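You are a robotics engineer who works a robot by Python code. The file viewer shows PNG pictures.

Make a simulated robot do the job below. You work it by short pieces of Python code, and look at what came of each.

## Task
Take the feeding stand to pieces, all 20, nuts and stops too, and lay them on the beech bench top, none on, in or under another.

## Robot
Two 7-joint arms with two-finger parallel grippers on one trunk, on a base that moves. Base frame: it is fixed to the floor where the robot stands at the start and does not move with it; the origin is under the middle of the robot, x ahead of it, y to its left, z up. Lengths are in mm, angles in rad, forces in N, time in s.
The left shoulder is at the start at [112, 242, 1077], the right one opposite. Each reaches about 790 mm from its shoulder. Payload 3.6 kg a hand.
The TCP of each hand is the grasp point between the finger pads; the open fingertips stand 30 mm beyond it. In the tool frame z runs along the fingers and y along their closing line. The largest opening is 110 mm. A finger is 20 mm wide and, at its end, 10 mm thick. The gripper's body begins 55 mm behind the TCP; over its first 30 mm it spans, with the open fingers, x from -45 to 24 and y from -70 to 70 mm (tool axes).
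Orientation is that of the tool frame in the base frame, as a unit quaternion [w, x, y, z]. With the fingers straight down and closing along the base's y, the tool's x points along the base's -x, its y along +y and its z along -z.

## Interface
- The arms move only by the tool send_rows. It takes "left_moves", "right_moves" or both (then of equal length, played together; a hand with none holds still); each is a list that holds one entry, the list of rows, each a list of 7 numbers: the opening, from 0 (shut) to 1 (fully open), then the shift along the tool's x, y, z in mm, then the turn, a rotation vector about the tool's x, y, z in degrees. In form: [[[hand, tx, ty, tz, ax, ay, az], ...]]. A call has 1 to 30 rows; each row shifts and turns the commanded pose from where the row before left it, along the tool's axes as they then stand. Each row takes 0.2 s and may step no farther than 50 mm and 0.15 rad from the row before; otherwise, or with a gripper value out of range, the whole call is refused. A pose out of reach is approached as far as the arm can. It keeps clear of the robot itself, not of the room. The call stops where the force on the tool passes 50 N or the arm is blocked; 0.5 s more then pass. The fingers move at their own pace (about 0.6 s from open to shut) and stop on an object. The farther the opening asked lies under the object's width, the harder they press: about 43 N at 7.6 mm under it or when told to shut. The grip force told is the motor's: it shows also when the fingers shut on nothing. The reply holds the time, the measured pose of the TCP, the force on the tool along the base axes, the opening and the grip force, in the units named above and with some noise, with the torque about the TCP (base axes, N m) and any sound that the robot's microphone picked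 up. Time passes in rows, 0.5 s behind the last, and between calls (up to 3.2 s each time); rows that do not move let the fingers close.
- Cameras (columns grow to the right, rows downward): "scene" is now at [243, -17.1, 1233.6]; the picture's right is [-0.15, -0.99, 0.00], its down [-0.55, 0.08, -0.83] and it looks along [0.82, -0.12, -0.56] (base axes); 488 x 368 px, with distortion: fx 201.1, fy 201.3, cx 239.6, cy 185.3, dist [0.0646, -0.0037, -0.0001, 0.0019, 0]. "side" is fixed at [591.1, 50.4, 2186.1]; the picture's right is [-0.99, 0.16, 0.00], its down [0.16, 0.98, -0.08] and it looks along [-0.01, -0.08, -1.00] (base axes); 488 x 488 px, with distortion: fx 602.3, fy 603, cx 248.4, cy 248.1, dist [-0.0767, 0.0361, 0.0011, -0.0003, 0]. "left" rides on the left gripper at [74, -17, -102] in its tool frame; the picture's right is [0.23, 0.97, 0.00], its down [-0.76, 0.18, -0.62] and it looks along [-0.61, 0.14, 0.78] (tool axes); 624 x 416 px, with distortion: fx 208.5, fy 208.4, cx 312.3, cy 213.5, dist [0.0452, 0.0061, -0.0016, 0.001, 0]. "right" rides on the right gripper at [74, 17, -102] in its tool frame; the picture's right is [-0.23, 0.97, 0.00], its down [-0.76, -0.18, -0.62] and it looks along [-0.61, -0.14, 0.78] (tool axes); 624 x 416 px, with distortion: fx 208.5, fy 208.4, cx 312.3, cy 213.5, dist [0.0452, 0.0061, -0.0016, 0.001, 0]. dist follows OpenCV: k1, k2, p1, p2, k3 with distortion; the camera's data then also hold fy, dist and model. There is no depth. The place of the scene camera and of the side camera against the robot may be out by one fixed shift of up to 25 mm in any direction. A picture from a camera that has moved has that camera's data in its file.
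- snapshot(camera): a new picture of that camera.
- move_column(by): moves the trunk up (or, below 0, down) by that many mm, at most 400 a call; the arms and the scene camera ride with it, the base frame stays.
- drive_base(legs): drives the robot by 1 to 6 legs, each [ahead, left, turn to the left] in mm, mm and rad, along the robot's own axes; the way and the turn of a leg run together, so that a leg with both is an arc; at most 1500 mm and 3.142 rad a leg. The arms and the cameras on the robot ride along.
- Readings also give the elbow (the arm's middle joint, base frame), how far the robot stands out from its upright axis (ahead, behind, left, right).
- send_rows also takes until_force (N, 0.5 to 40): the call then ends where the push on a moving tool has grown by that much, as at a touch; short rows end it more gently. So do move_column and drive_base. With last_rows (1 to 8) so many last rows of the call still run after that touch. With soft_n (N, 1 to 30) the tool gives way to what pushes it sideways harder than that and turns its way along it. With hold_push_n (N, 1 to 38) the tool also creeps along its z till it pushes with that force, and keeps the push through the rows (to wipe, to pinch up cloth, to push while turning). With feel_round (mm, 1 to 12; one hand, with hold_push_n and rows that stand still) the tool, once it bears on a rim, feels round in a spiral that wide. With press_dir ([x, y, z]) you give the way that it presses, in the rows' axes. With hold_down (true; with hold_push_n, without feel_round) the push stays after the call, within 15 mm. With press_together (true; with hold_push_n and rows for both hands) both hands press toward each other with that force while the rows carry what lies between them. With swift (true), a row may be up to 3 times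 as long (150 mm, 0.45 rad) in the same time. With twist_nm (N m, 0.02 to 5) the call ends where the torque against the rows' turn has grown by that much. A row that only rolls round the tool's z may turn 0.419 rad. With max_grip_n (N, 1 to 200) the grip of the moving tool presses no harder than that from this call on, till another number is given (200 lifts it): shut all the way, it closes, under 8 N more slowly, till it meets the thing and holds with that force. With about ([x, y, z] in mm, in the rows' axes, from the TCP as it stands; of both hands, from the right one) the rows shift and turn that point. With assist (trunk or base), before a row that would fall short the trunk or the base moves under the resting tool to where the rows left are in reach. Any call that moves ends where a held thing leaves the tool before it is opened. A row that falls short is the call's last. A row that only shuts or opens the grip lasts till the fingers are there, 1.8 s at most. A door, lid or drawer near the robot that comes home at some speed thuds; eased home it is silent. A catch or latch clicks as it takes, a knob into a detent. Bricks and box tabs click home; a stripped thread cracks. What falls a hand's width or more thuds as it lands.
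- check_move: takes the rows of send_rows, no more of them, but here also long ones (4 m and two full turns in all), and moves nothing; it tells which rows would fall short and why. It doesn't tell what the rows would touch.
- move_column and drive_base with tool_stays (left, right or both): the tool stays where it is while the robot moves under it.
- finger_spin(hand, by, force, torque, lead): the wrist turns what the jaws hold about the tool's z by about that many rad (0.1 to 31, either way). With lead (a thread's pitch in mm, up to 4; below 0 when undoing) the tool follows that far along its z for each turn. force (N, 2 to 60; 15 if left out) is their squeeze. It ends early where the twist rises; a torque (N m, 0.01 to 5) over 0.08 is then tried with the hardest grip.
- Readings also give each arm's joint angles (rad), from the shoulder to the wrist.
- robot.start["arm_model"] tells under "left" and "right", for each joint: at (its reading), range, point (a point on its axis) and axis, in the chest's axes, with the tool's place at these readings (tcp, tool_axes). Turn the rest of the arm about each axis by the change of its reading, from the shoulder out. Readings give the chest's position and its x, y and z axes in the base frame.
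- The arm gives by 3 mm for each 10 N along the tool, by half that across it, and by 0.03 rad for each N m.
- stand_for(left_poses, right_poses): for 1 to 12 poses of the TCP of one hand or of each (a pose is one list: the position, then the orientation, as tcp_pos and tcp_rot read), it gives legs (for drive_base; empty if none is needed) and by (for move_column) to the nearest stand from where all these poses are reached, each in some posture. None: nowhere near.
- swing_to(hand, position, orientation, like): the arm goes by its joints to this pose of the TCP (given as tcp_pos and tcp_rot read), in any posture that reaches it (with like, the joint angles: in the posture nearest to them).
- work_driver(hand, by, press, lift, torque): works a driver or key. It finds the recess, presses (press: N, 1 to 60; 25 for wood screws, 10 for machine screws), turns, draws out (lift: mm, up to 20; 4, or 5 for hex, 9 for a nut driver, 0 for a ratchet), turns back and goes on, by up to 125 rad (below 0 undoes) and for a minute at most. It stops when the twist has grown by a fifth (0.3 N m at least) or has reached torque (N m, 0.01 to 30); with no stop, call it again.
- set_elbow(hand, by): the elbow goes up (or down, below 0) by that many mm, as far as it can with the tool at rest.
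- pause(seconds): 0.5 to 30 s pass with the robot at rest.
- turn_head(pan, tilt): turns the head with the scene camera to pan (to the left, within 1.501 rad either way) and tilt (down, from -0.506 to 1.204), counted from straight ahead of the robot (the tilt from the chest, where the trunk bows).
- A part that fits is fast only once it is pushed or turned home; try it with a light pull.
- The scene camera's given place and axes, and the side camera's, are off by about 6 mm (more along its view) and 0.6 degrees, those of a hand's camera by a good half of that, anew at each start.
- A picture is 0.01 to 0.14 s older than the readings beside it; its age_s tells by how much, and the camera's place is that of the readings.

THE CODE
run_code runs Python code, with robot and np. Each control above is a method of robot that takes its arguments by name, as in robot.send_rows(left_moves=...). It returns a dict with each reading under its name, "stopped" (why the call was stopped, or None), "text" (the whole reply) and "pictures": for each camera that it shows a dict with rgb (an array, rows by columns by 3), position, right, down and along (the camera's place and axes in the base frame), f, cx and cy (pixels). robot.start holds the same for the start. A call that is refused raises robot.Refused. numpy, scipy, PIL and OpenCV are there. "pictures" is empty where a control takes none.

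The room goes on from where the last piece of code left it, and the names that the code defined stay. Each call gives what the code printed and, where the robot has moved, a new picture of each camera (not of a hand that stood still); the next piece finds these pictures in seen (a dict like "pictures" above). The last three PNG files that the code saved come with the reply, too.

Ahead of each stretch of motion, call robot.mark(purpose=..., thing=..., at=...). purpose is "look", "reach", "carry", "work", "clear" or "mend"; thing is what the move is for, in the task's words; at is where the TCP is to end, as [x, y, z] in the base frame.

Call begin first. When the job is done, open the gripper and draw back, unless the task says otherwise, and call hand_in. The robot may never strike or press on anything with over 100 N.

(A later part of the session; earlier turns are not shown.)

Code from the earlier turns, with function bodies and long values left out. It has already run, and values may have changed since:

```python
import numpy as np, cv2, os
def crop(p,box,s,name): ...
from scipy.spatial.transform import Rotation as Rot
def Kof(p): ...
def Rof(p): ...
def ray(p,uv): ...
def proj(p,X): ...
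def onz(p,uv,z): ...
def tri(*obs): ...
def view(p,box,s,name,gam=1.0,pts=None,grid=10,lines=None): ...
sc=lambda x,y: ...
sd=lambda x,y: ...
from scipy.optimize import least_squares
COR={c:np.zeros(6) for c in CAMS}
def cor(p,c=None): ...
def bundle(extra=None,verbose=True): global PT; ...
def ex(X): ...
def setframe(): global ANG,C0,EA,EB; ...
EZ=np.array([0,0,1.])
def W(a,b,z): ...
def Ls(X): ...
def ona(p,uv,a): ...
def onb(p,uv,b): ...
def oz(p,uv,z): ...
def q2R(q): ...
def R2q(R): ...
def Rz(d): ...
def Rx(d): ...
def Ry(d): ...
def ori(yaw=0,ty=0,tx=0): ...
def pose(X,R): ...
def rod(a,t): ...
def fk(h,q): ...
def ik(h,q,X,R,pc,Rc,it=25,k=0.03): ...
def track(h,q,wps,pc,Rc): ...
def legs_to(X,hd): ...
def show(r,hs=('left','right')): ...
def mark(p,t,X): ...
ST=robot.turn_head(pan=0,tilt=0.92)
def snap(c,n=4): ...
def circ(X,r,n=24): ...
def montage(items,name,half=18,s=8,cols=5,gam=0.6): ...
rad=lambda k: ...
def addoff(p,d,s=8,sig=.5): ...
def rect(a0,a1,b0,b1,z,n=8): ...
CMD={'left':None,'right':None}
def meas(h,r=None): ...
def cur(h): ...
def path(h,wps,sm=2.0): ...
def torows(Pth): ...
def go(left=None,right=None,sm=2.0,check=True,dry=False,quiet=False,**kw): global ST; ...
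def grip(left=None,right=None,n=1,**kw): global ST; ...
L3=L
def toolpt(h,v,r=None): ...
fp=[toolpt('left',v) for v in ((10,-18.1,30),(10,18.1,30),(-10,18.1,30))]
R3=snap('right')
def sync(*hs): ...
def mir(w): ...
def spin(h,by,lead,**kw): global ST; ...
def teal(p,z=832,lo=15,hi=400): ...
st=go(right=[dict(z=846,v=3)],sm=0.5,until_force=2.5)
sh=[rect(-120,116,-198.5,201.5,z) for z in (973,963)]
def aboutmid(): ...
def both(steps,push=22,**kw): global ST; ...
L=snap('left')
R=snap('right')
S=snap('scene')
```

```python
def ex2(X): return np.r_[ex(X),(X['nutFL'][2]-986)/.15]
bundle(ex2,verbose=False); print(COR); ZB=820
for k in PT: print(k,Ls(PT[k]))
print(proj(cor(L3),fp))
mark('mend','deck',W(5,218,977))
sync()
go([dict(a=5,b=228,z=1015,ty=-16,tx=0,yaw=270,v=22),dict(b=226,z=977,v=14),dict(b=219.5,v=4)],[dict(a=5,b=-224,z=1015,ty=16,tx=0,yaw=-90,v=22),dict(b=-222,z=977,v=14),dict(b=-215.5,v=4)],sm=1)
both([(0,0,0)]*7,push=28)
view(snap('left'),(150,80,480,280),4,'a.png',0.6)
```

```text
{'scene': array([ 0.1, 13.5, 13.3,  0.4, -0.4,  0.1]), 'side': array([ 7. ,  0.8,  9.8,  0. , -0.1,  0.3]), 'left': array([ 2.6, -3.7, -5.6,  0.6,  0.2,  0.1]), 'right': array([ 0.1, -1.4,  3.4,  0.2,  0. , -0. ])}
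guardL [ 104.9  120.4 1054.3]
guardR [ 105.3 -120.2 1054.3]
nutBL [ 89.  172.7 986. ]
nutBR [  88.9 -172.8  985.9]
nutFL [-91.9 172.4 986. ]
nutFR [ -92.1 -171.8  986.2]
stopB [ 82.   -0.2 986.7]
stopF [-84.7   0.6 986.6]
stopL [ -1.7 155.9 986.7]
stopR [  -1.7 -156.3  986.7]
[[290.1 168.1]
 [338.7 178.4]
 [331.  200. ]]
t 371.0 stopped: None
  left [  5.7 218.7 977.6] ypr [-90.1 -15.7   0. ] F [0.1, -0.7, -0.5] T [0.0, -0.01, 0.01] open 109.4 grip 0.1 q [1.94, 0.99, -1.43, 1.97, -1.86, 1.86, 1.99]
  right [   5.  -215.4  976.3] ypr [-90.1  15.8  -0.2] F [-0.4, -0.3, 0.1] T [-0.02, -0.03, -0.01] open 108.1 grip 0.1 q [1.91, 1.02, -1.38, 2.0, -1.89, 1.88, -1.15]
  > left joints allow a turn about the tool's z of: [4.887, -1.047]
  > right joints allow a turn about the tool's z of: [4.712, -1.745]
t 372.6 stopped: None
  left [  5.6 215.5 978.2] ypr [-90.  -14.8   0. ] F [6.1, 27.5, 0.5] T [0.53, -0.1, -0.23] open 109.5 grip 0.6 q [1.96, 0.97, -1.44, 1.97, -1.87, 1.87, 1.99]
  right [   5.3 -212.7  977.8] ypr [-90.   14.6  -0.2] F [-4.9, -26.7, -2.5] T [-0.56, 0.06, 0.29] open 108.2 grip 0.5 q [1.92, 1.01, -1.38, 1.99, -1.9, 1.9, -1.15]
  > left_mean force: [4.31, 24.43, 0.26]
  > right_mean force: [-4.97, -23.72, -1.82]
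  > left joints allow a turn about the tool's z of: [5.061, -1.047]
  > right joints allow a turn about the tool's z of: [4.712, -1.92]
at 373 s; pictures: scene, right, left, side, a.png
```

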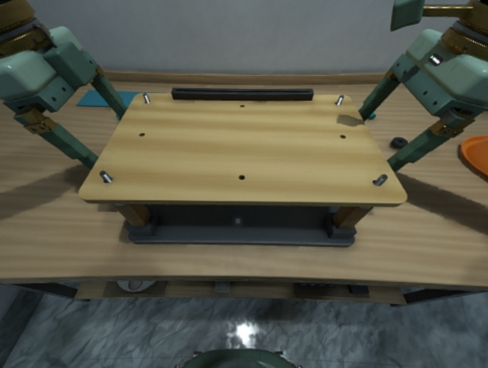

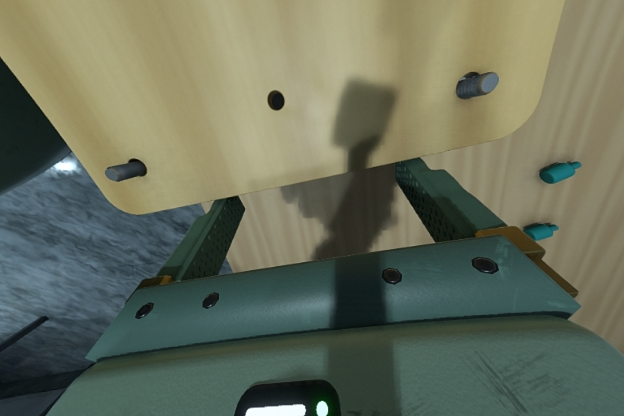

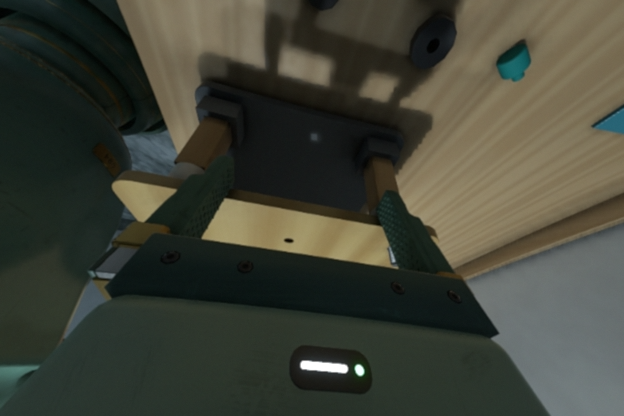

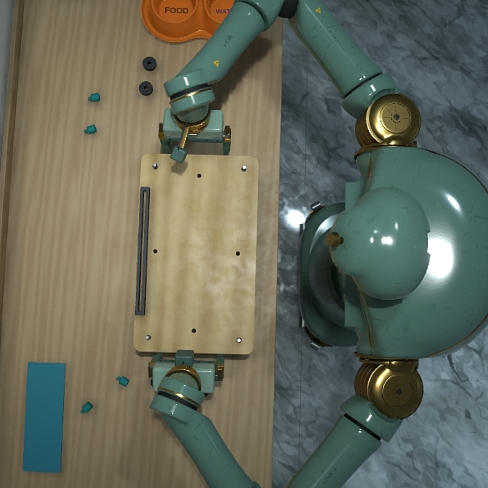

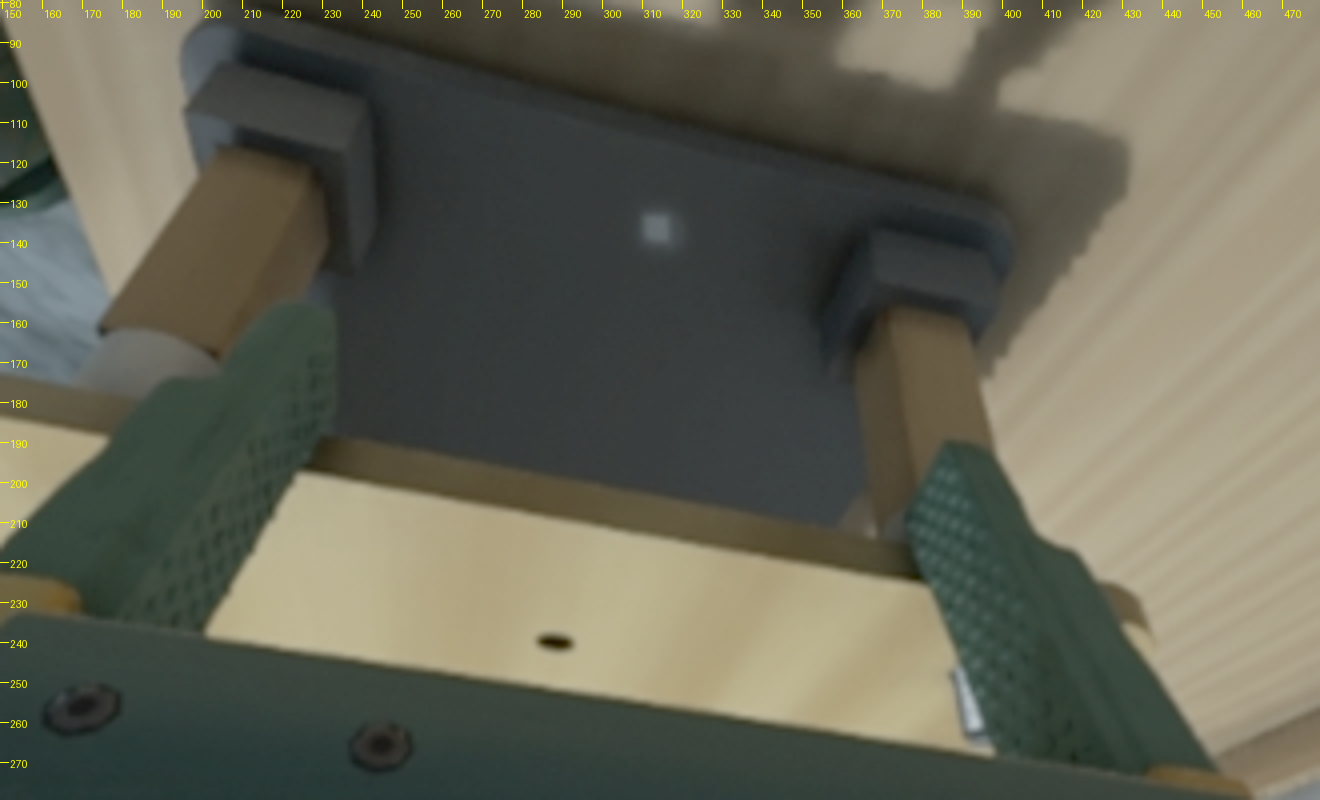

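```python
Sa=snap('scene')
mark('carry','deck',W(5,215,1025))
both([(0,0,d) for d in (1,1.5,1.5,1.5,1.5,0,0)],push=28)
S=snap('scene'); view(np.vstack([Sa['rgb'][70:260,40:450],S['rgb'][70:260,40:450]]),(0,0,410,380),3.5,'a.png',0.6); view(snap('left'),(150,80,480,280),4,'b.png',0.6)
```

```text
t 374.3 stopped: None
  left [  6.1 216.1 984.7] ypr [-90.  -14.4   0.1] F [4.8, 29.9, -3.2] T [0.6, -0.14, -0.26] open 109.5 grip 0.9 q [1.97, 0.97, -1.43, 1.96, -1.87, 1.89, 1.99]
  right [   5.2 -214.   984.6] ypr [-90.1  14.7  -0.1] F [-5.0, -29.8, -3.6] T [-0.61, 0.11, 0.33] open 108.2 grip 0.1 q [1.93, 1.0, -1.38, 1.99, -1.9, 1.92, -1.15]
  > left_mean force: [4.88, 27.52, -3.13]
  > right_mean force: [-5.86, -27.68, -2.95]
  > left joints allow a turn about the tool's z of: [5.061, -1.047]
  > right joints allow a turn about the tool's z of: [4.712, -1.92]
at 374 s; pictures: scene, right, left, side, a.png, b.png
```

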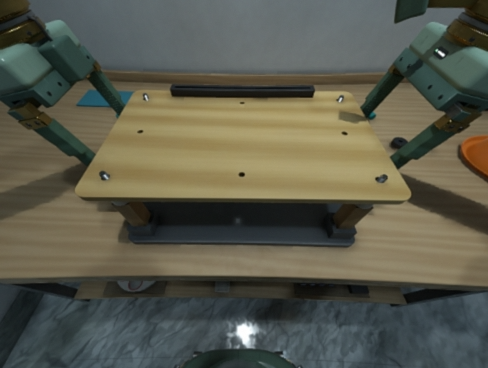

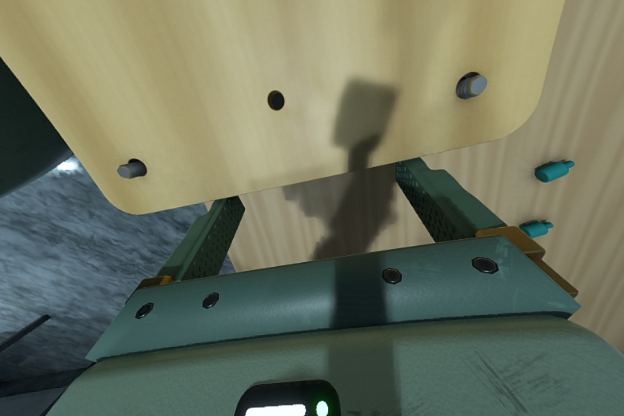

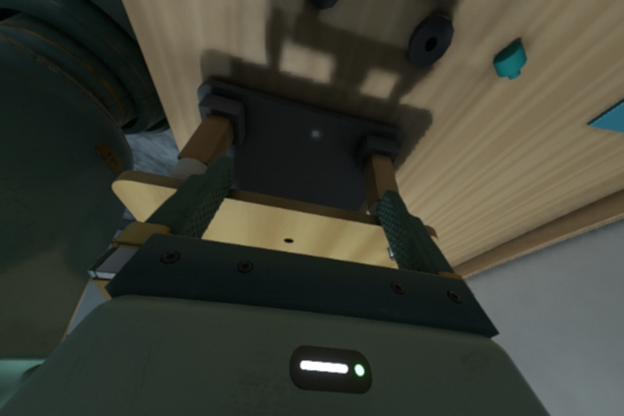

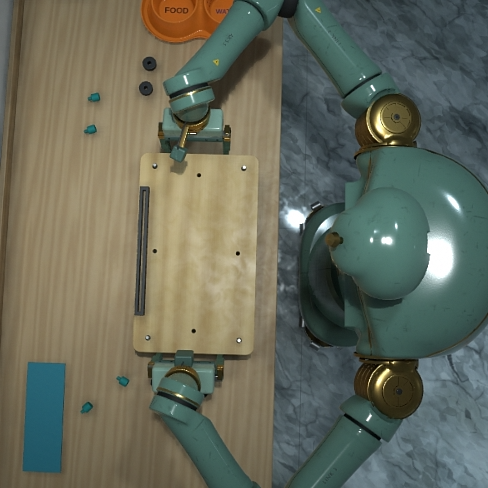

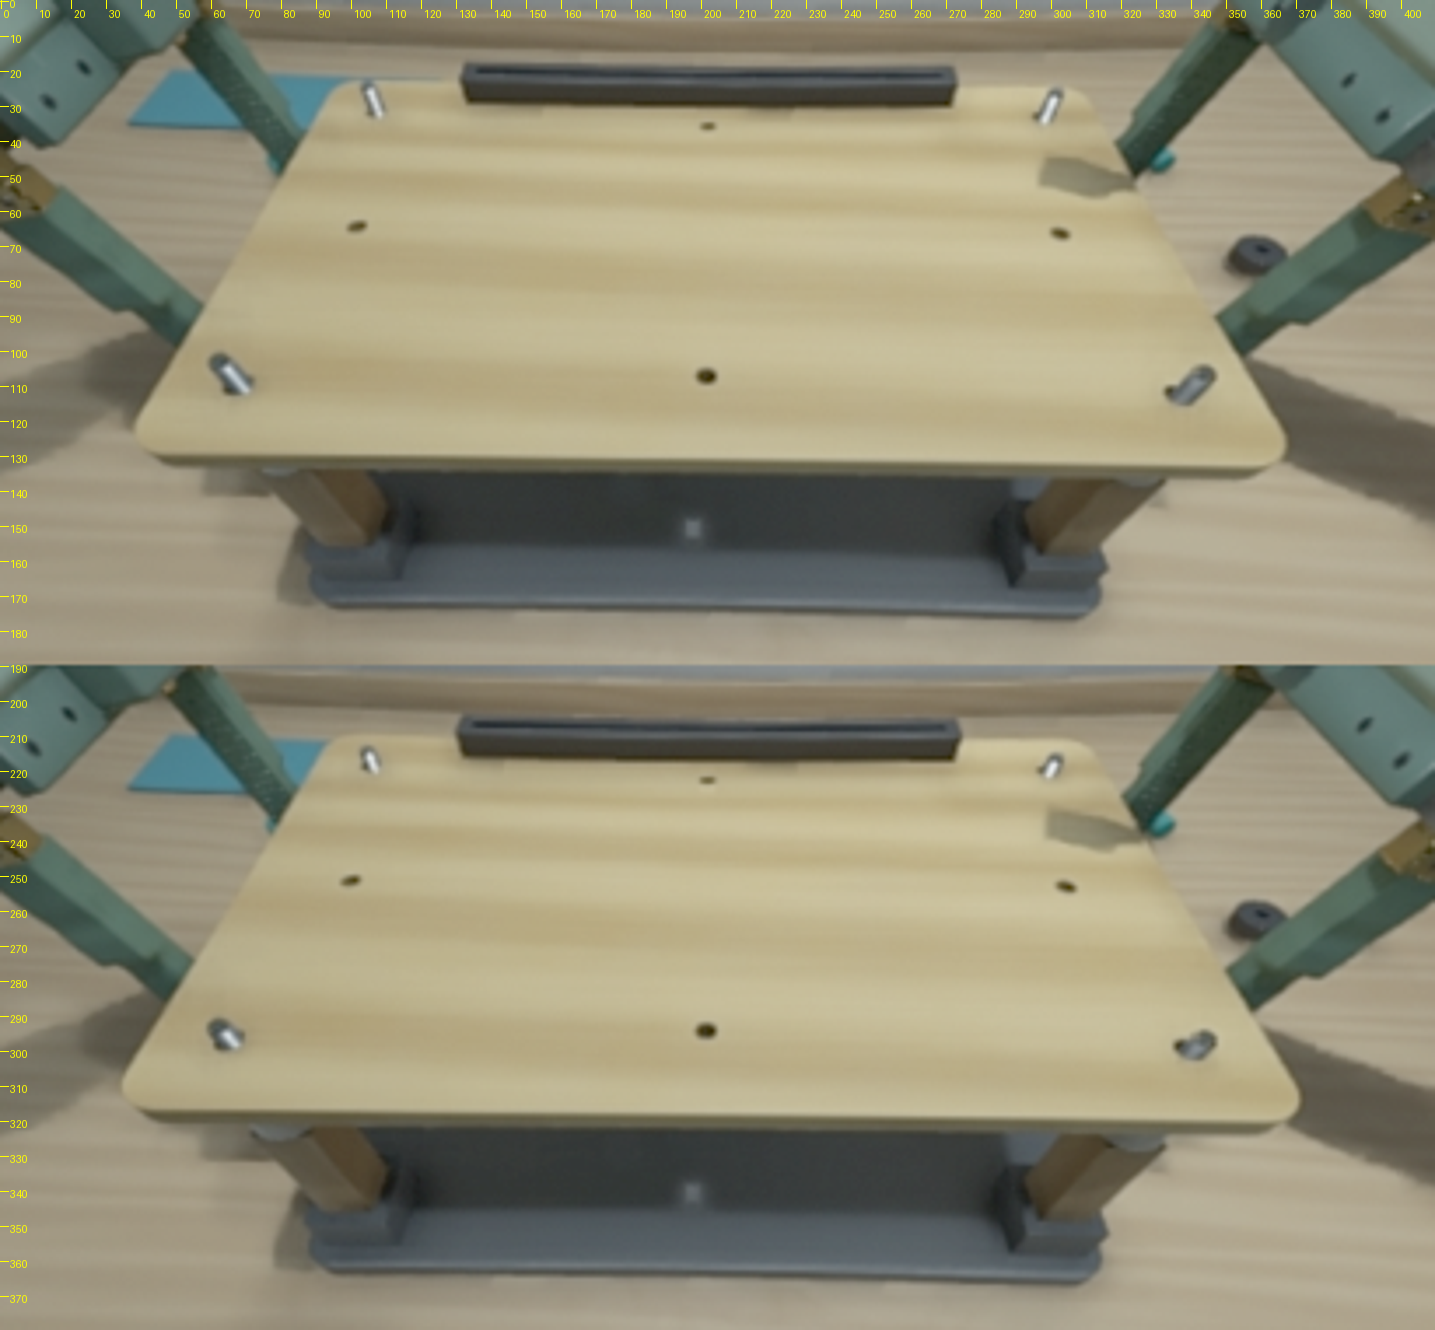

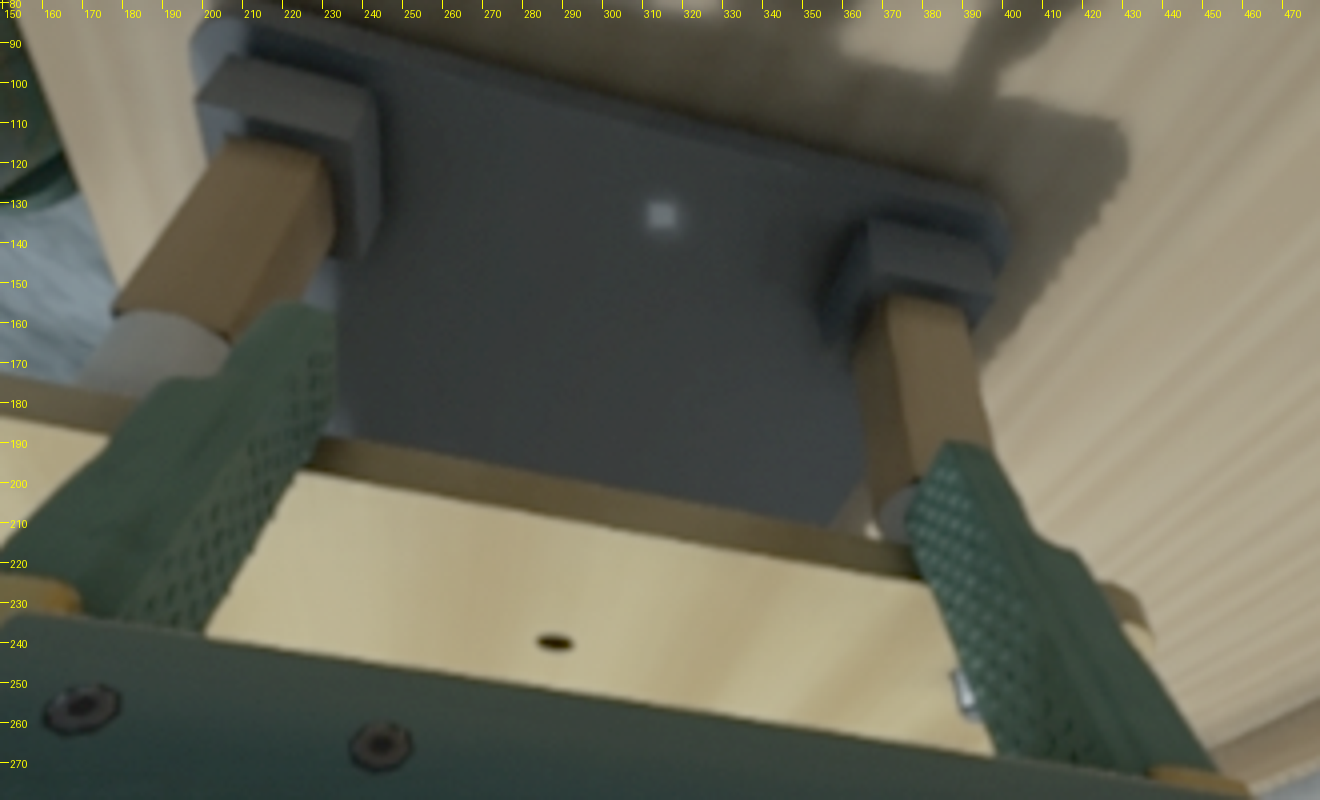

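```python
both([(0,0,d) for d in (2,3,3,3,3,4,5,7,8,7,4)],push=28)
view(snap('left'),(150,80,480,280),4,'b.png',0.6)
print(ST['stands out'],ST['robot x, y, heading'],Ls(list(ST['robot x, y, heading'][:2])+[0]))
# model check of the way: arms 190 left and 92 ahead, then down
pc=np.array(ST['chest position']); Rc=np.array(ST['chest axes']).T
for h in ('left','right'):
    m=meas(h); track(h,ST[h+'_joint angles'],[('side',W(m[0]+92,m[1]+190,m[2]),ori(*m[3:6])),('down',W(m[0]+92,m[1]+190,851),ori(*m[3:6]))],pc,Rc)
w=[dict(da=92,db=190),dict(z=851)]; go(w,w,dry=True)
```

```text
t 377.1 stopped: None
  left [   6.7  217.3 1031.8] ypr [-90.  -14.5   0.1] F [4.9, 27.1, -3.3] T [0.54, -0.11, -0.23] open 109.5 grip 0.7 q [2.07, 0.94, -1.41, 1.9, -1.84, 2.01, 1.93]
  right [   5.  -213.5 1032.9] ypr [-90.   14.6  -0.2] F [-5.4, -27.1, -4.2] T [-0.54, 0.13, 0.2] open 108.2 grip 0.1 q [2.04, 0.97, -1.36, 1.92, -1.87, 2.04, -1.21]
  > left joints allow a turn about the tool's z of: [4.887, -1.047]
  > right joints allow a turn about the tool's z of: [4.712, -1.745]
[554.0, 323.0, 545.0, 552.0] [201.9, 28.7, -0.174] [-477.9   -0.     0. ]
side     [2.21, 0.97, -1.72, 1.19, -1.94, 2.17, 1.08] err 0.0 elbow [-179.8  486.4 1144.8]
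down     [1.79, 1.04, -1.64, 1.31, -1.83, 1.69, 1.28] err 0.0 elbow [-185.3  500.2 1065. ]
side     [2.08, 0.31, -1.49, 1.34, -1.86, 1.89, -1.09] err 0.0 elbow [ -63.8 -303.5 1151.7]
down     [1.77, 0.35, -1.61, 1.45, -1.95, 1.52, -0.92] err 0.0 elbow [ -57.4 -315.7 1055.4]
12 rows; every row is in reach
at 377 s; pictures: scene, right, left, side, b.png
```

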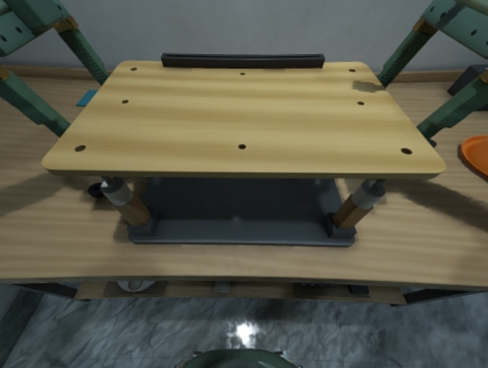

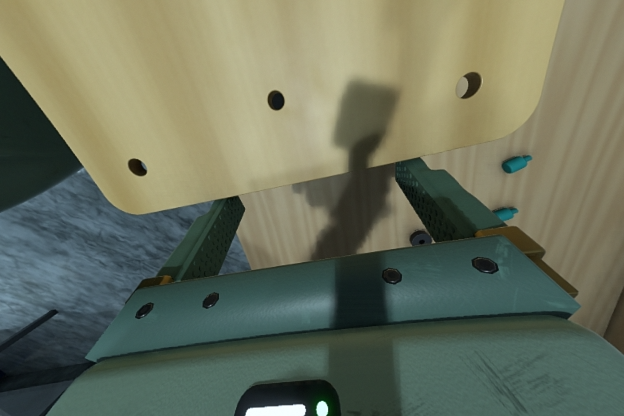

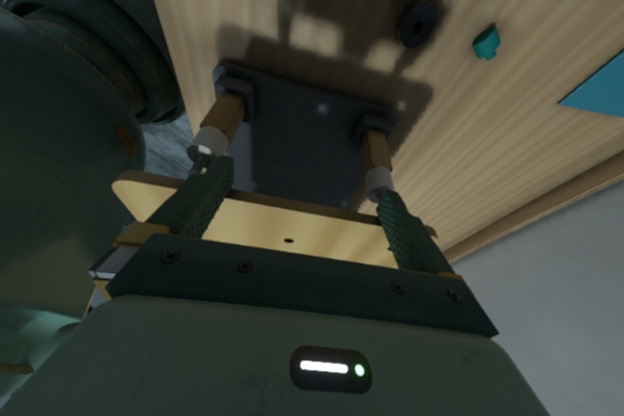

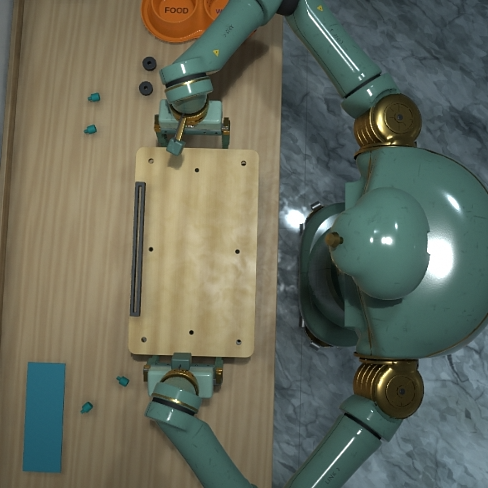

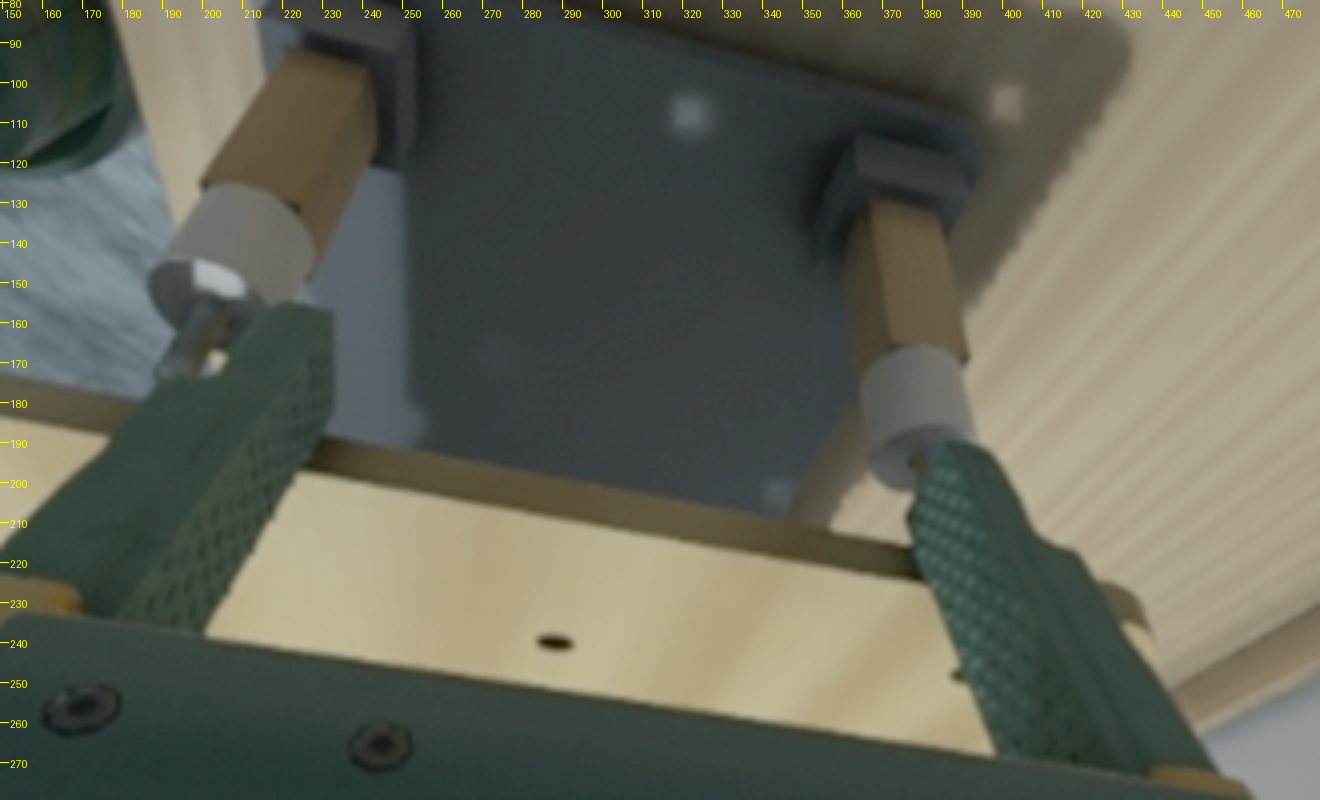

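```python
mark('carry','deck',W(97,757,852))
Lg=legs_to(W(-478,350,0),ST['robot x, y, heading'][2]); print(Lg)
ST=robot.drive_base(legs=Lg); CMD={'left':None,'right':None}; show(ST)
print(ST['stands out'],ST['robot x, y, heading'],Ls(list(ST['robot x, y, heading'][:2])+[0]))
```

```text
[[3.5552747389290484, 349.98919125560036, 0.0]]
t 389.6 stopped: None
  left [   7.2  563.7 1031.1] ypr [-89.8 -14.7   0.1] F [5.7, 27.1, -4.0] T [0.55, -0.11, -0.22] open 109.5 grip 0.8 q [2.07, 0.94, -1.41, 1.9, -1.84, 2.01, 1.93]
  right [   6.3  134.3 1034.4] ypr [-90.   14.6  -0.2] F [-5.3, -26.4, -3.1] T [-0.58, 0.1, 0.27] open 108.2 grip 0.5 q [2.04, 0.97, -1.36, 1.92, -1.87, 2.04, -1.21]
[554.0, 323.0, 546.0, 552.0] [267.4, 371.1, -0.178] [-476.3  348.6    0. ]
at 390 s; pictures: scene, right, left, side
```

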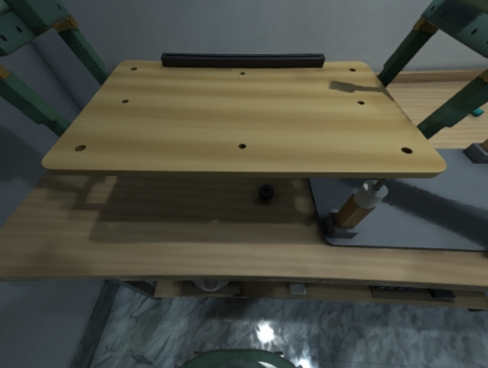

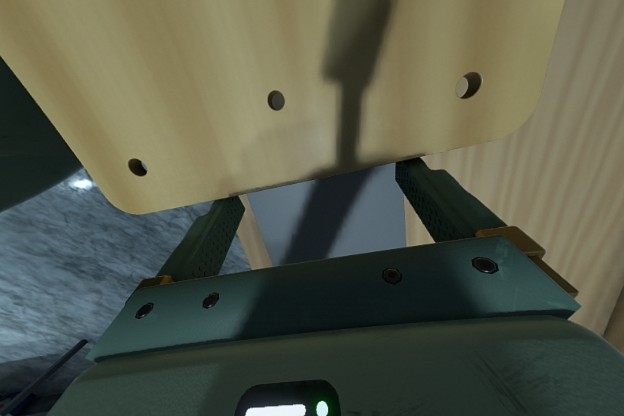

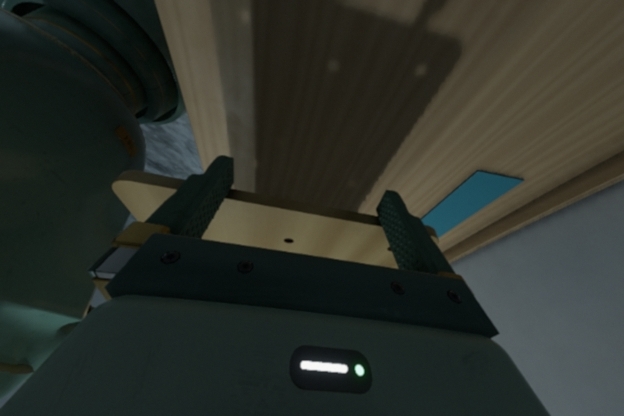

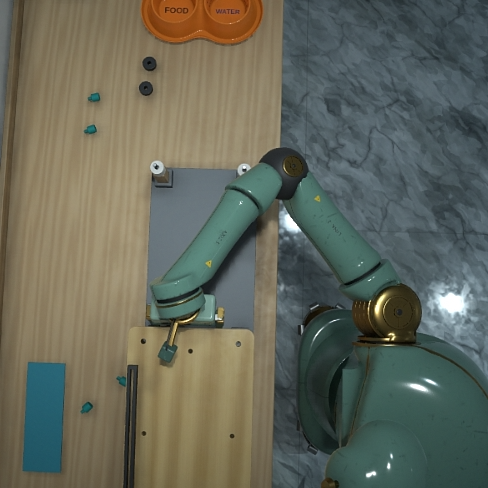

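```python
S=snap('scene'); print('left end',oz(S,(2,226),820),oz(S,(44,175),820))
m=meas('right')
Pth=path('right',[dict(b=215,a=20,v=22),dict(b=300,a=85,v=22,z=1020),dict(b=329,a=93,z=965,v=22),dict(z=895,v=20)],sm=3)
steps=np.diff(Pth[:,:3],axis=0); print(len(steps))
both(steps,push=28)
pc=np.array(ST['chest position']); Rc=np.array(ST['chest axes']).T
print([Ls(p) for p in fk('right',ST['right_joint angles'])[2]@Rc.T+pc],ST['stands out'])
```

```text
left end [-83.9 778.6 820. ] [ 35.8 777.2 820. ]
18
t 393.9 stopped: None
  left [ 91.8 698.7 890.4] ypr [-89.8 -15.8   0. ] F [0.0, 0.6, -0.6] T [0.01, 0.02, 0.0] open 109.4 grip 0.0 q [1.79, 1.03, -1.51, 1.47, -1.9, 1.78, 1.44]
  right [ 91.4 387.6 898.1] ypr [-90.2  15.8  -0.1] F [0.8, 0.7, -0.5] T [-0.01, 0.04, -0.01] open 108.1 grip 0.0 q [1.78, 0.18, -1.47, 1.35, -2.04, 1.66, -0.9]
  > left joints allow a turn about the tool's z of: [4.363, -1.571]
  > right joints allow a turn about the tool's z of: [4.189, -2.094]
  > heard: thud
[array([-362.1,  175.1, 1075.5]), array([-361.4,  107. , 1075.5]), array([-269.3,   91. , 1070.6]), array([ -49.3,   82.1, 1061.8]), array([  13. ,  155.7, 1066.6]), array([  88.7,  335.8, 1081.1]), array([  88.9,  350.8, 1028.2])] [641.0, 323.0, 557.0, 335.0]
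at 394 s; pictures: scene, right, left, side
```

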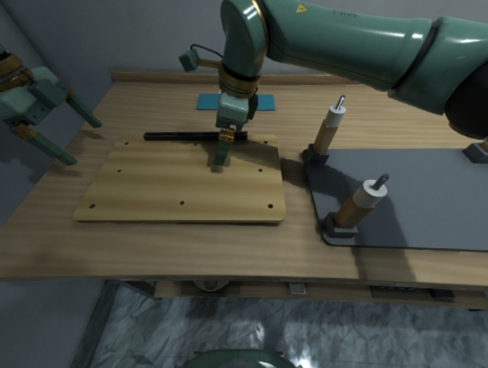

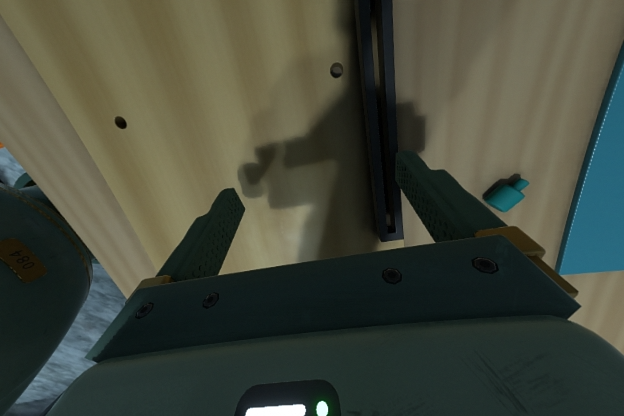

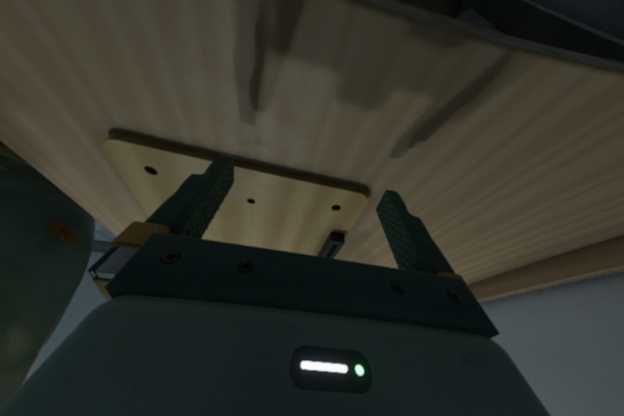

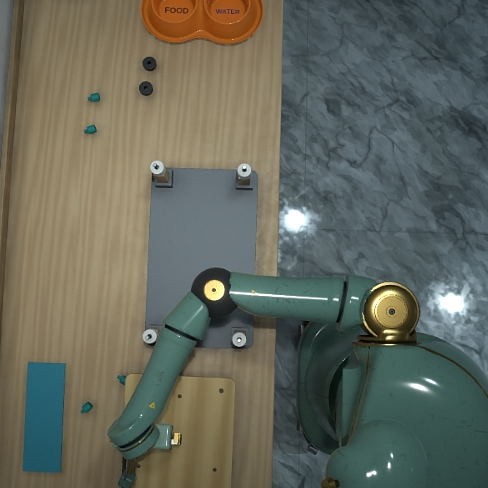

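```python
S6=snap('scene',6);T6=snap('side',6);L6=snap('left');R6=snap('right')
view(S6,(60,80,400,260),4.5,'a.png',0.55); view(T6,(70,310,270,488),6,'b.png',0.7); view(R6,(300,0,560,280),4,'c.png',0.5)
```

```text
at 394 s; pictures: a.png, b.png, c.png
```

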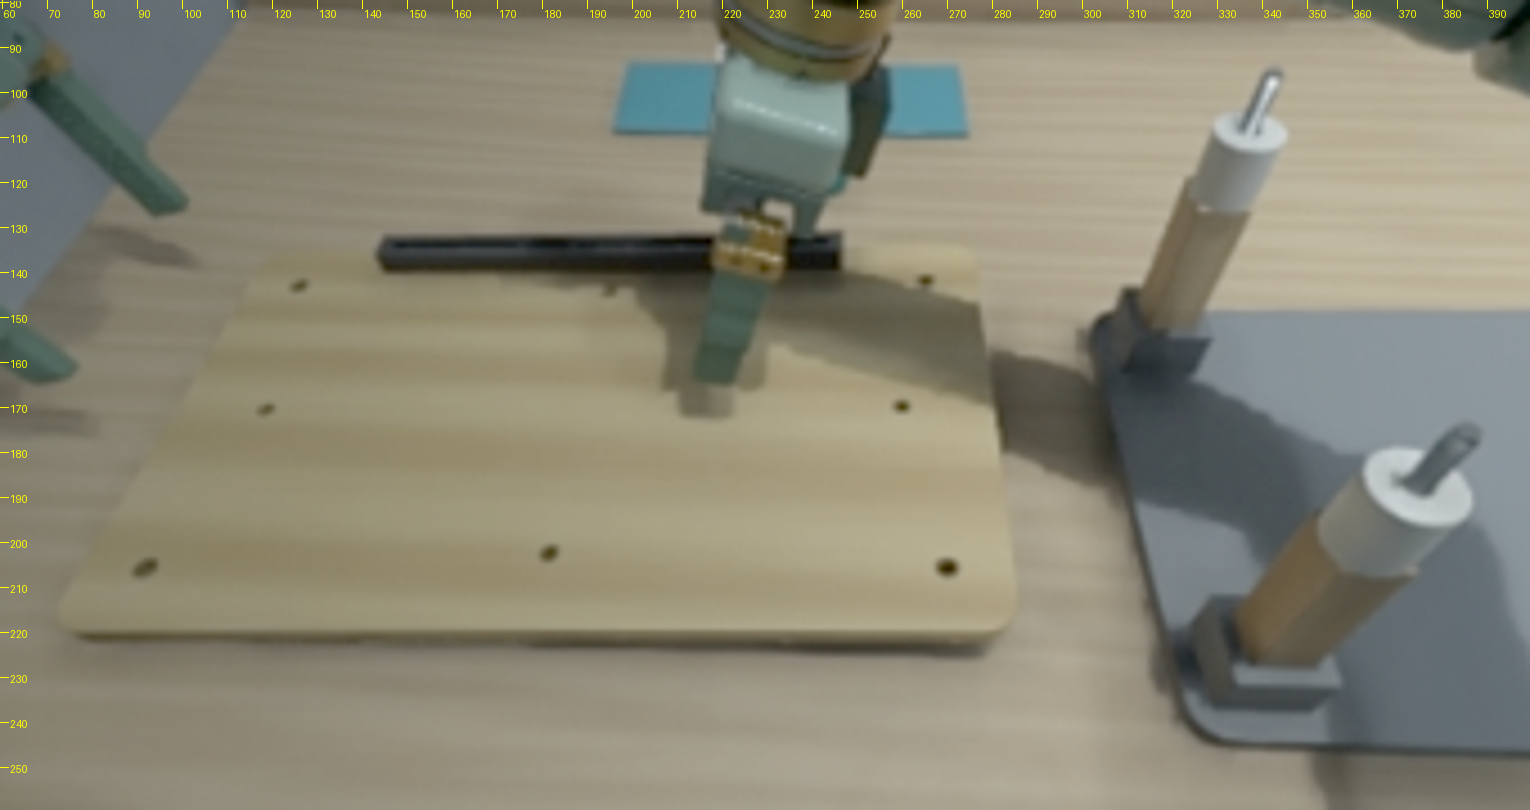

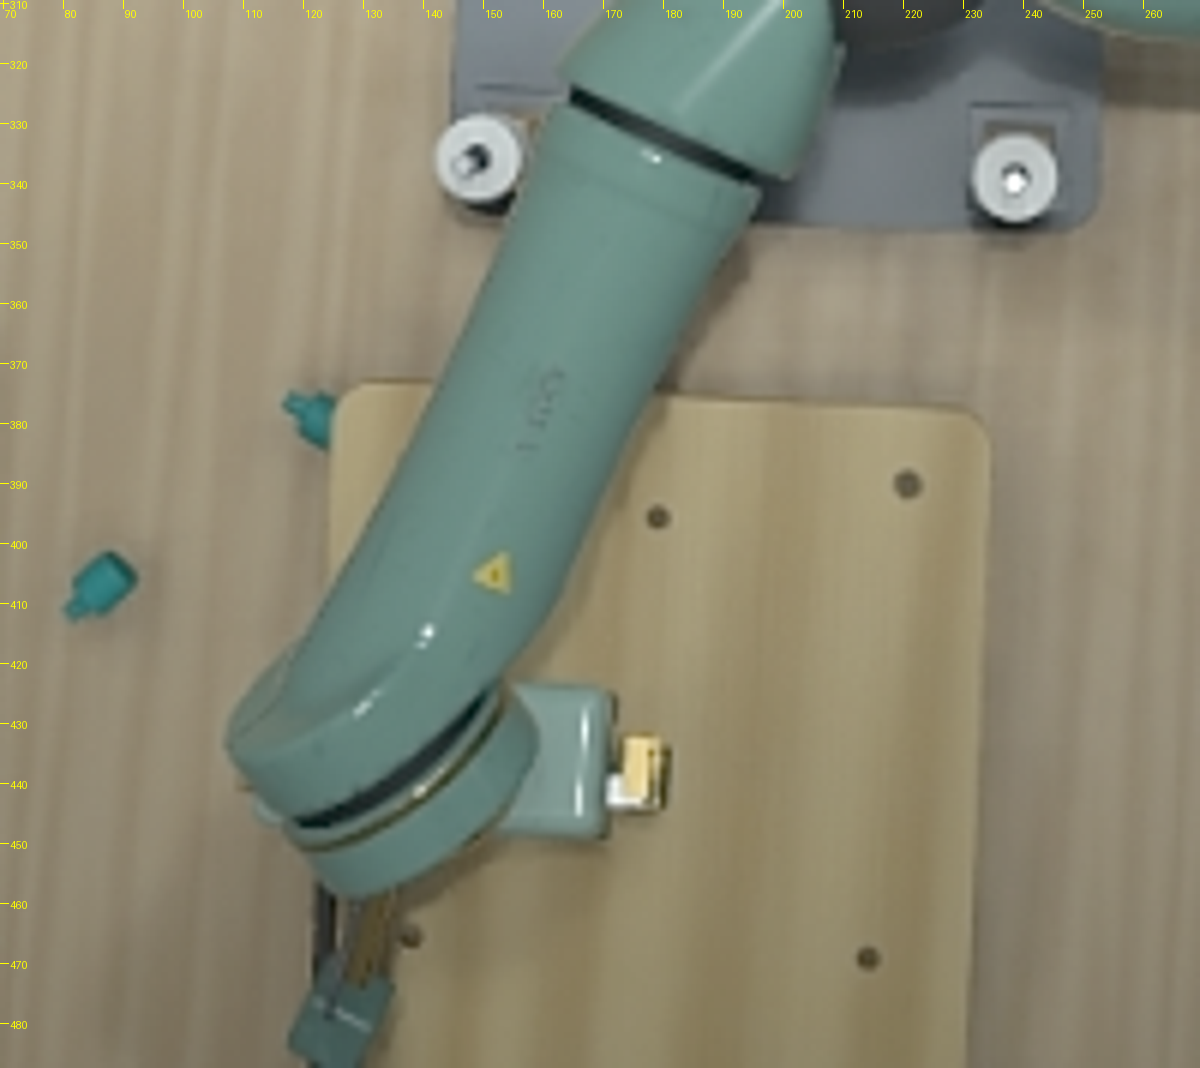

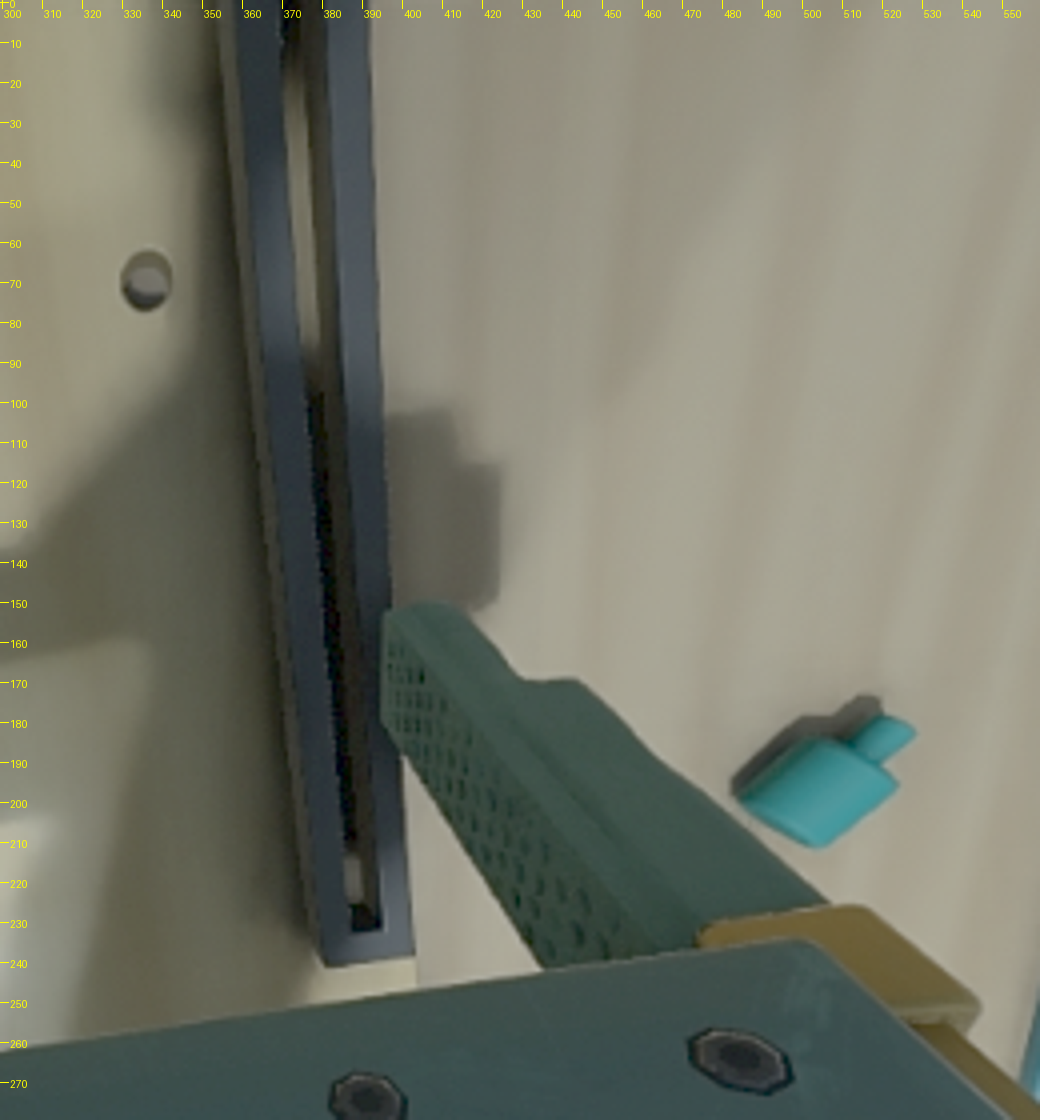

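```python
HOLE=dict(BL=(90.3,172.4),BR=(90.3,-172.4),FL=(-90.3,172.4),FR=(-90.3,-172.4),B=(83.3,0),F=(-83.3,0),L=(0,156),R=(0,-156))
def fitdeck(ob,x0):
    def pt(x,v): return W(*x[:3])+Rz(np.degrees(ANG))@Rot.from_rotvec(np.radians(x[3:])).as_matrix()@np.array(v,float)
    f=lambda x:np.concatenate([proj(cor(p),pt(x,HOLE[k]+(0,)))[0]-uv for p,k,uv in ob])
    s=least_squares(f,x0); print(np.round(s.x,2).tolist(),np.round(s.fun,1).tolist()); return (lambda v:pt(s.x,v))
cv=lambda b,s,x,y:(b[0]+x/s-.5,b[1]+y/s-.5)
ob=[(S6,k,cv((60,80),4.5,*v)) for k,v in dict(BL=(299,286),B=(610,290),BR=(926,280),L=(266,409),R=(902,406),FL=(146,568),F=(549,553),FR=(947,567)).items()]
ob+=[(T6,k,cv((70,310),6,*v)) for k,v in dict(R=(658,517),FR=(908,484),F=(868,958),B=(411,936)).items()]
ob+=[(R6,'B',(336,69.5)),(R6,'F',(121,122)),(L6,'FL',(151,170.5)),(L6,'L',(250,200.5)),(L6,'BL',(336,207.5))]
D=fitdeck(ob,[40,460,838,0,0,0])
for v in ((107,-100,0),(107,100,0),(118,-200,0),(-118,-200,0),(118,200,0),(-118,200,0)): print(v,Ls(D(v)))
print('rail from R3',oz(R3,(455.5,94.7),969),[oz(R3,q,z) for z in (981,984) for q in ((468,99),(504,89.5))])
sh=[[D((a,b,z)) for b in np.linspace(-127,127,10)] for a in (97.5,116.5) for z in (0,14)]
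view(R6,(300,0,560,280),4,'c.png',0.5,lines=[proj(cor(R6),s) for s in sh])
```

```text
[38.15, 462.19, 840.13, -2.64, -0.11, -0.81] [-0.2, -0.0, -0.3, 0.7, -0.1, -0.0, -0.1, 0.3, -0.2, 0.1, -0.3, 0.5, 0.1, 0.2, 0.2, 0.1, 0.1, -0.2, 0.2, -0.4, 0.3, -0.4, 0.2, -0.3, 0.8, -0.3, -0.4, 0.3, -0.2, -0.4, 0.9, 0.4, -0.2, 0.1]
(107, -100, 0) [143.7 360.8 845. ]
(107, 100, 0) [146.5 560.6 835.8]
(118, -200, 0) [153.3 260.8 849.6]
(-118, -200, 0) [-82.7 264.1 849.1]
(118, 200, 0) [159.  660.3 831.2]
(-118, 200, 0) [-77.  663.6 830.6]
rail from R3 [  97.3 -128.5  969. ] [array([  98.2, -129. ,  981. ]), array([ 115.8, -129.1,  981. ]), array([  96.5, -128. ,  984. ]), array([ 113.6, -128.1,  984. ])]
at 394 s; pictures: c.png
```

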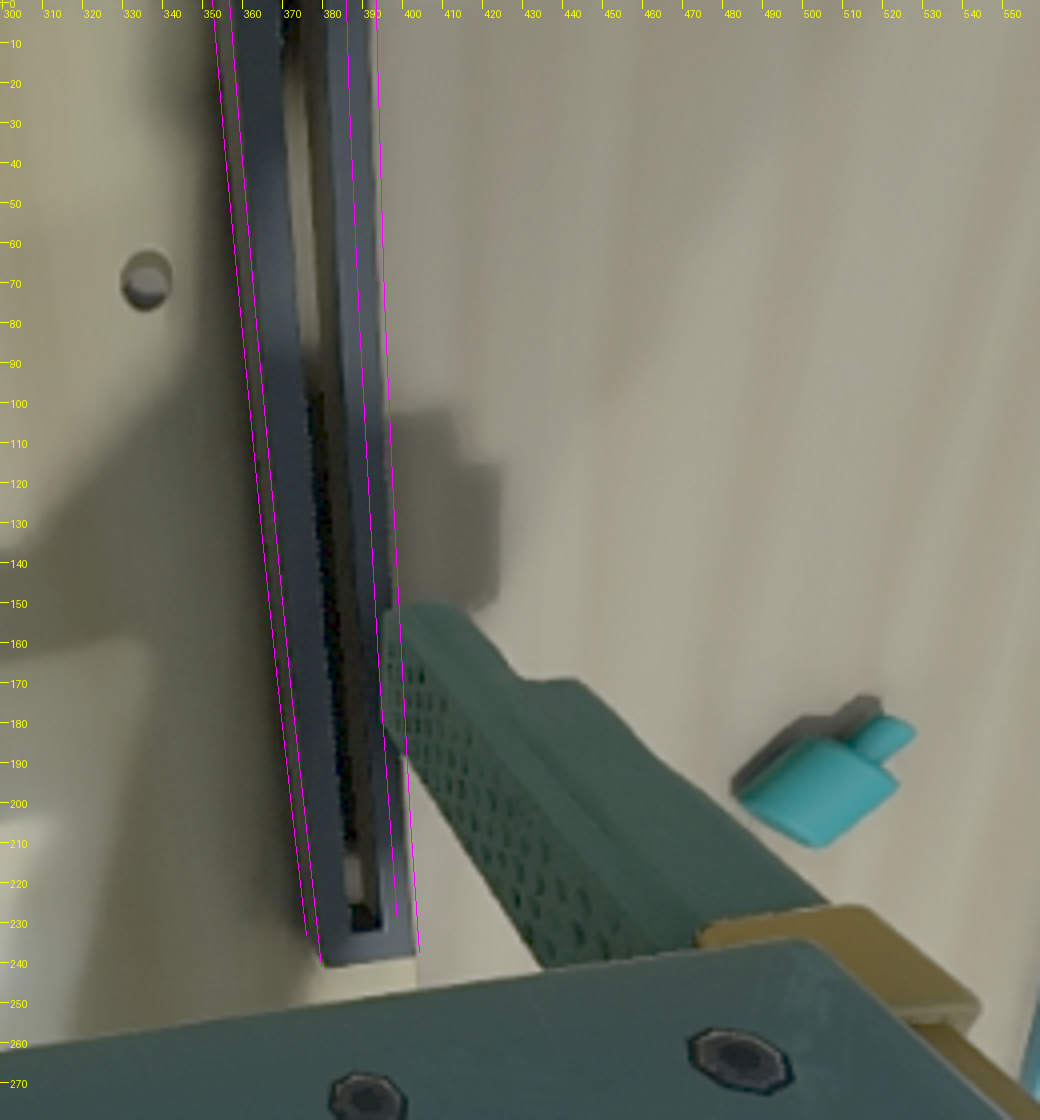

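```python
mark('mend','deck',W(143.7,361,876))
CMD={'left':None,'right':None}; sync()
wr=[dict(z=960,b=375,v=25),dict(a=60,b=330,z=1055,ty=5,o=46),dict(a=-91,b=177,z=1055,ty=0,tx=0,yaw=-90)]
wl=[dict(z=915,b=680,v=15),dict(a=143.7,b=362,z=920,ty=-2.6,tx=0,yaw=269.2,o=40,v=32),dict(z=898,b=362,v=12)]
go(wl+[dict(z=876),dict(z=890,ty=-5),dict(a=190,b=448),dict(z=861,ty=0)],wr,dry=True)
go(wl,wr)
L=snap('left'); view(L,(200,0,430,280),4,'c.png',0.5,lines=[proj(cor(L),s) for s in sh])
```

```text
21 rows; every row is in reach
t 397.4 stopped: None
  left [143.6 361.3 898.5] ypr [-90.9  -2.6  -0.3] F [-0.1, -0.7, 0.3] T [-0.03, 0.01, 0.0] open 39.0 grip 0.1 q [1.87, 0.07, -1.59, 1.01, -2.1, 1.86, 1.9]
  right [ -91.   175.8 1053.7] ypr [-89.7   0.2   0. ] F [0.4, 0.1, 0.9] T [0.01, -0.01, -0.01] open 45.6 grip 0.1 q [2.25, 0.82, -1.4, 2.2, -1.84, 2.2, -0.89]
  > left joints allow a turn about the tool's z of: [4.887, -1.222]
  > right joints allow a turn about the tool's z of: [4.189, -2.094]
at 397 s; pictures: scene, right, left, side, c.png
```

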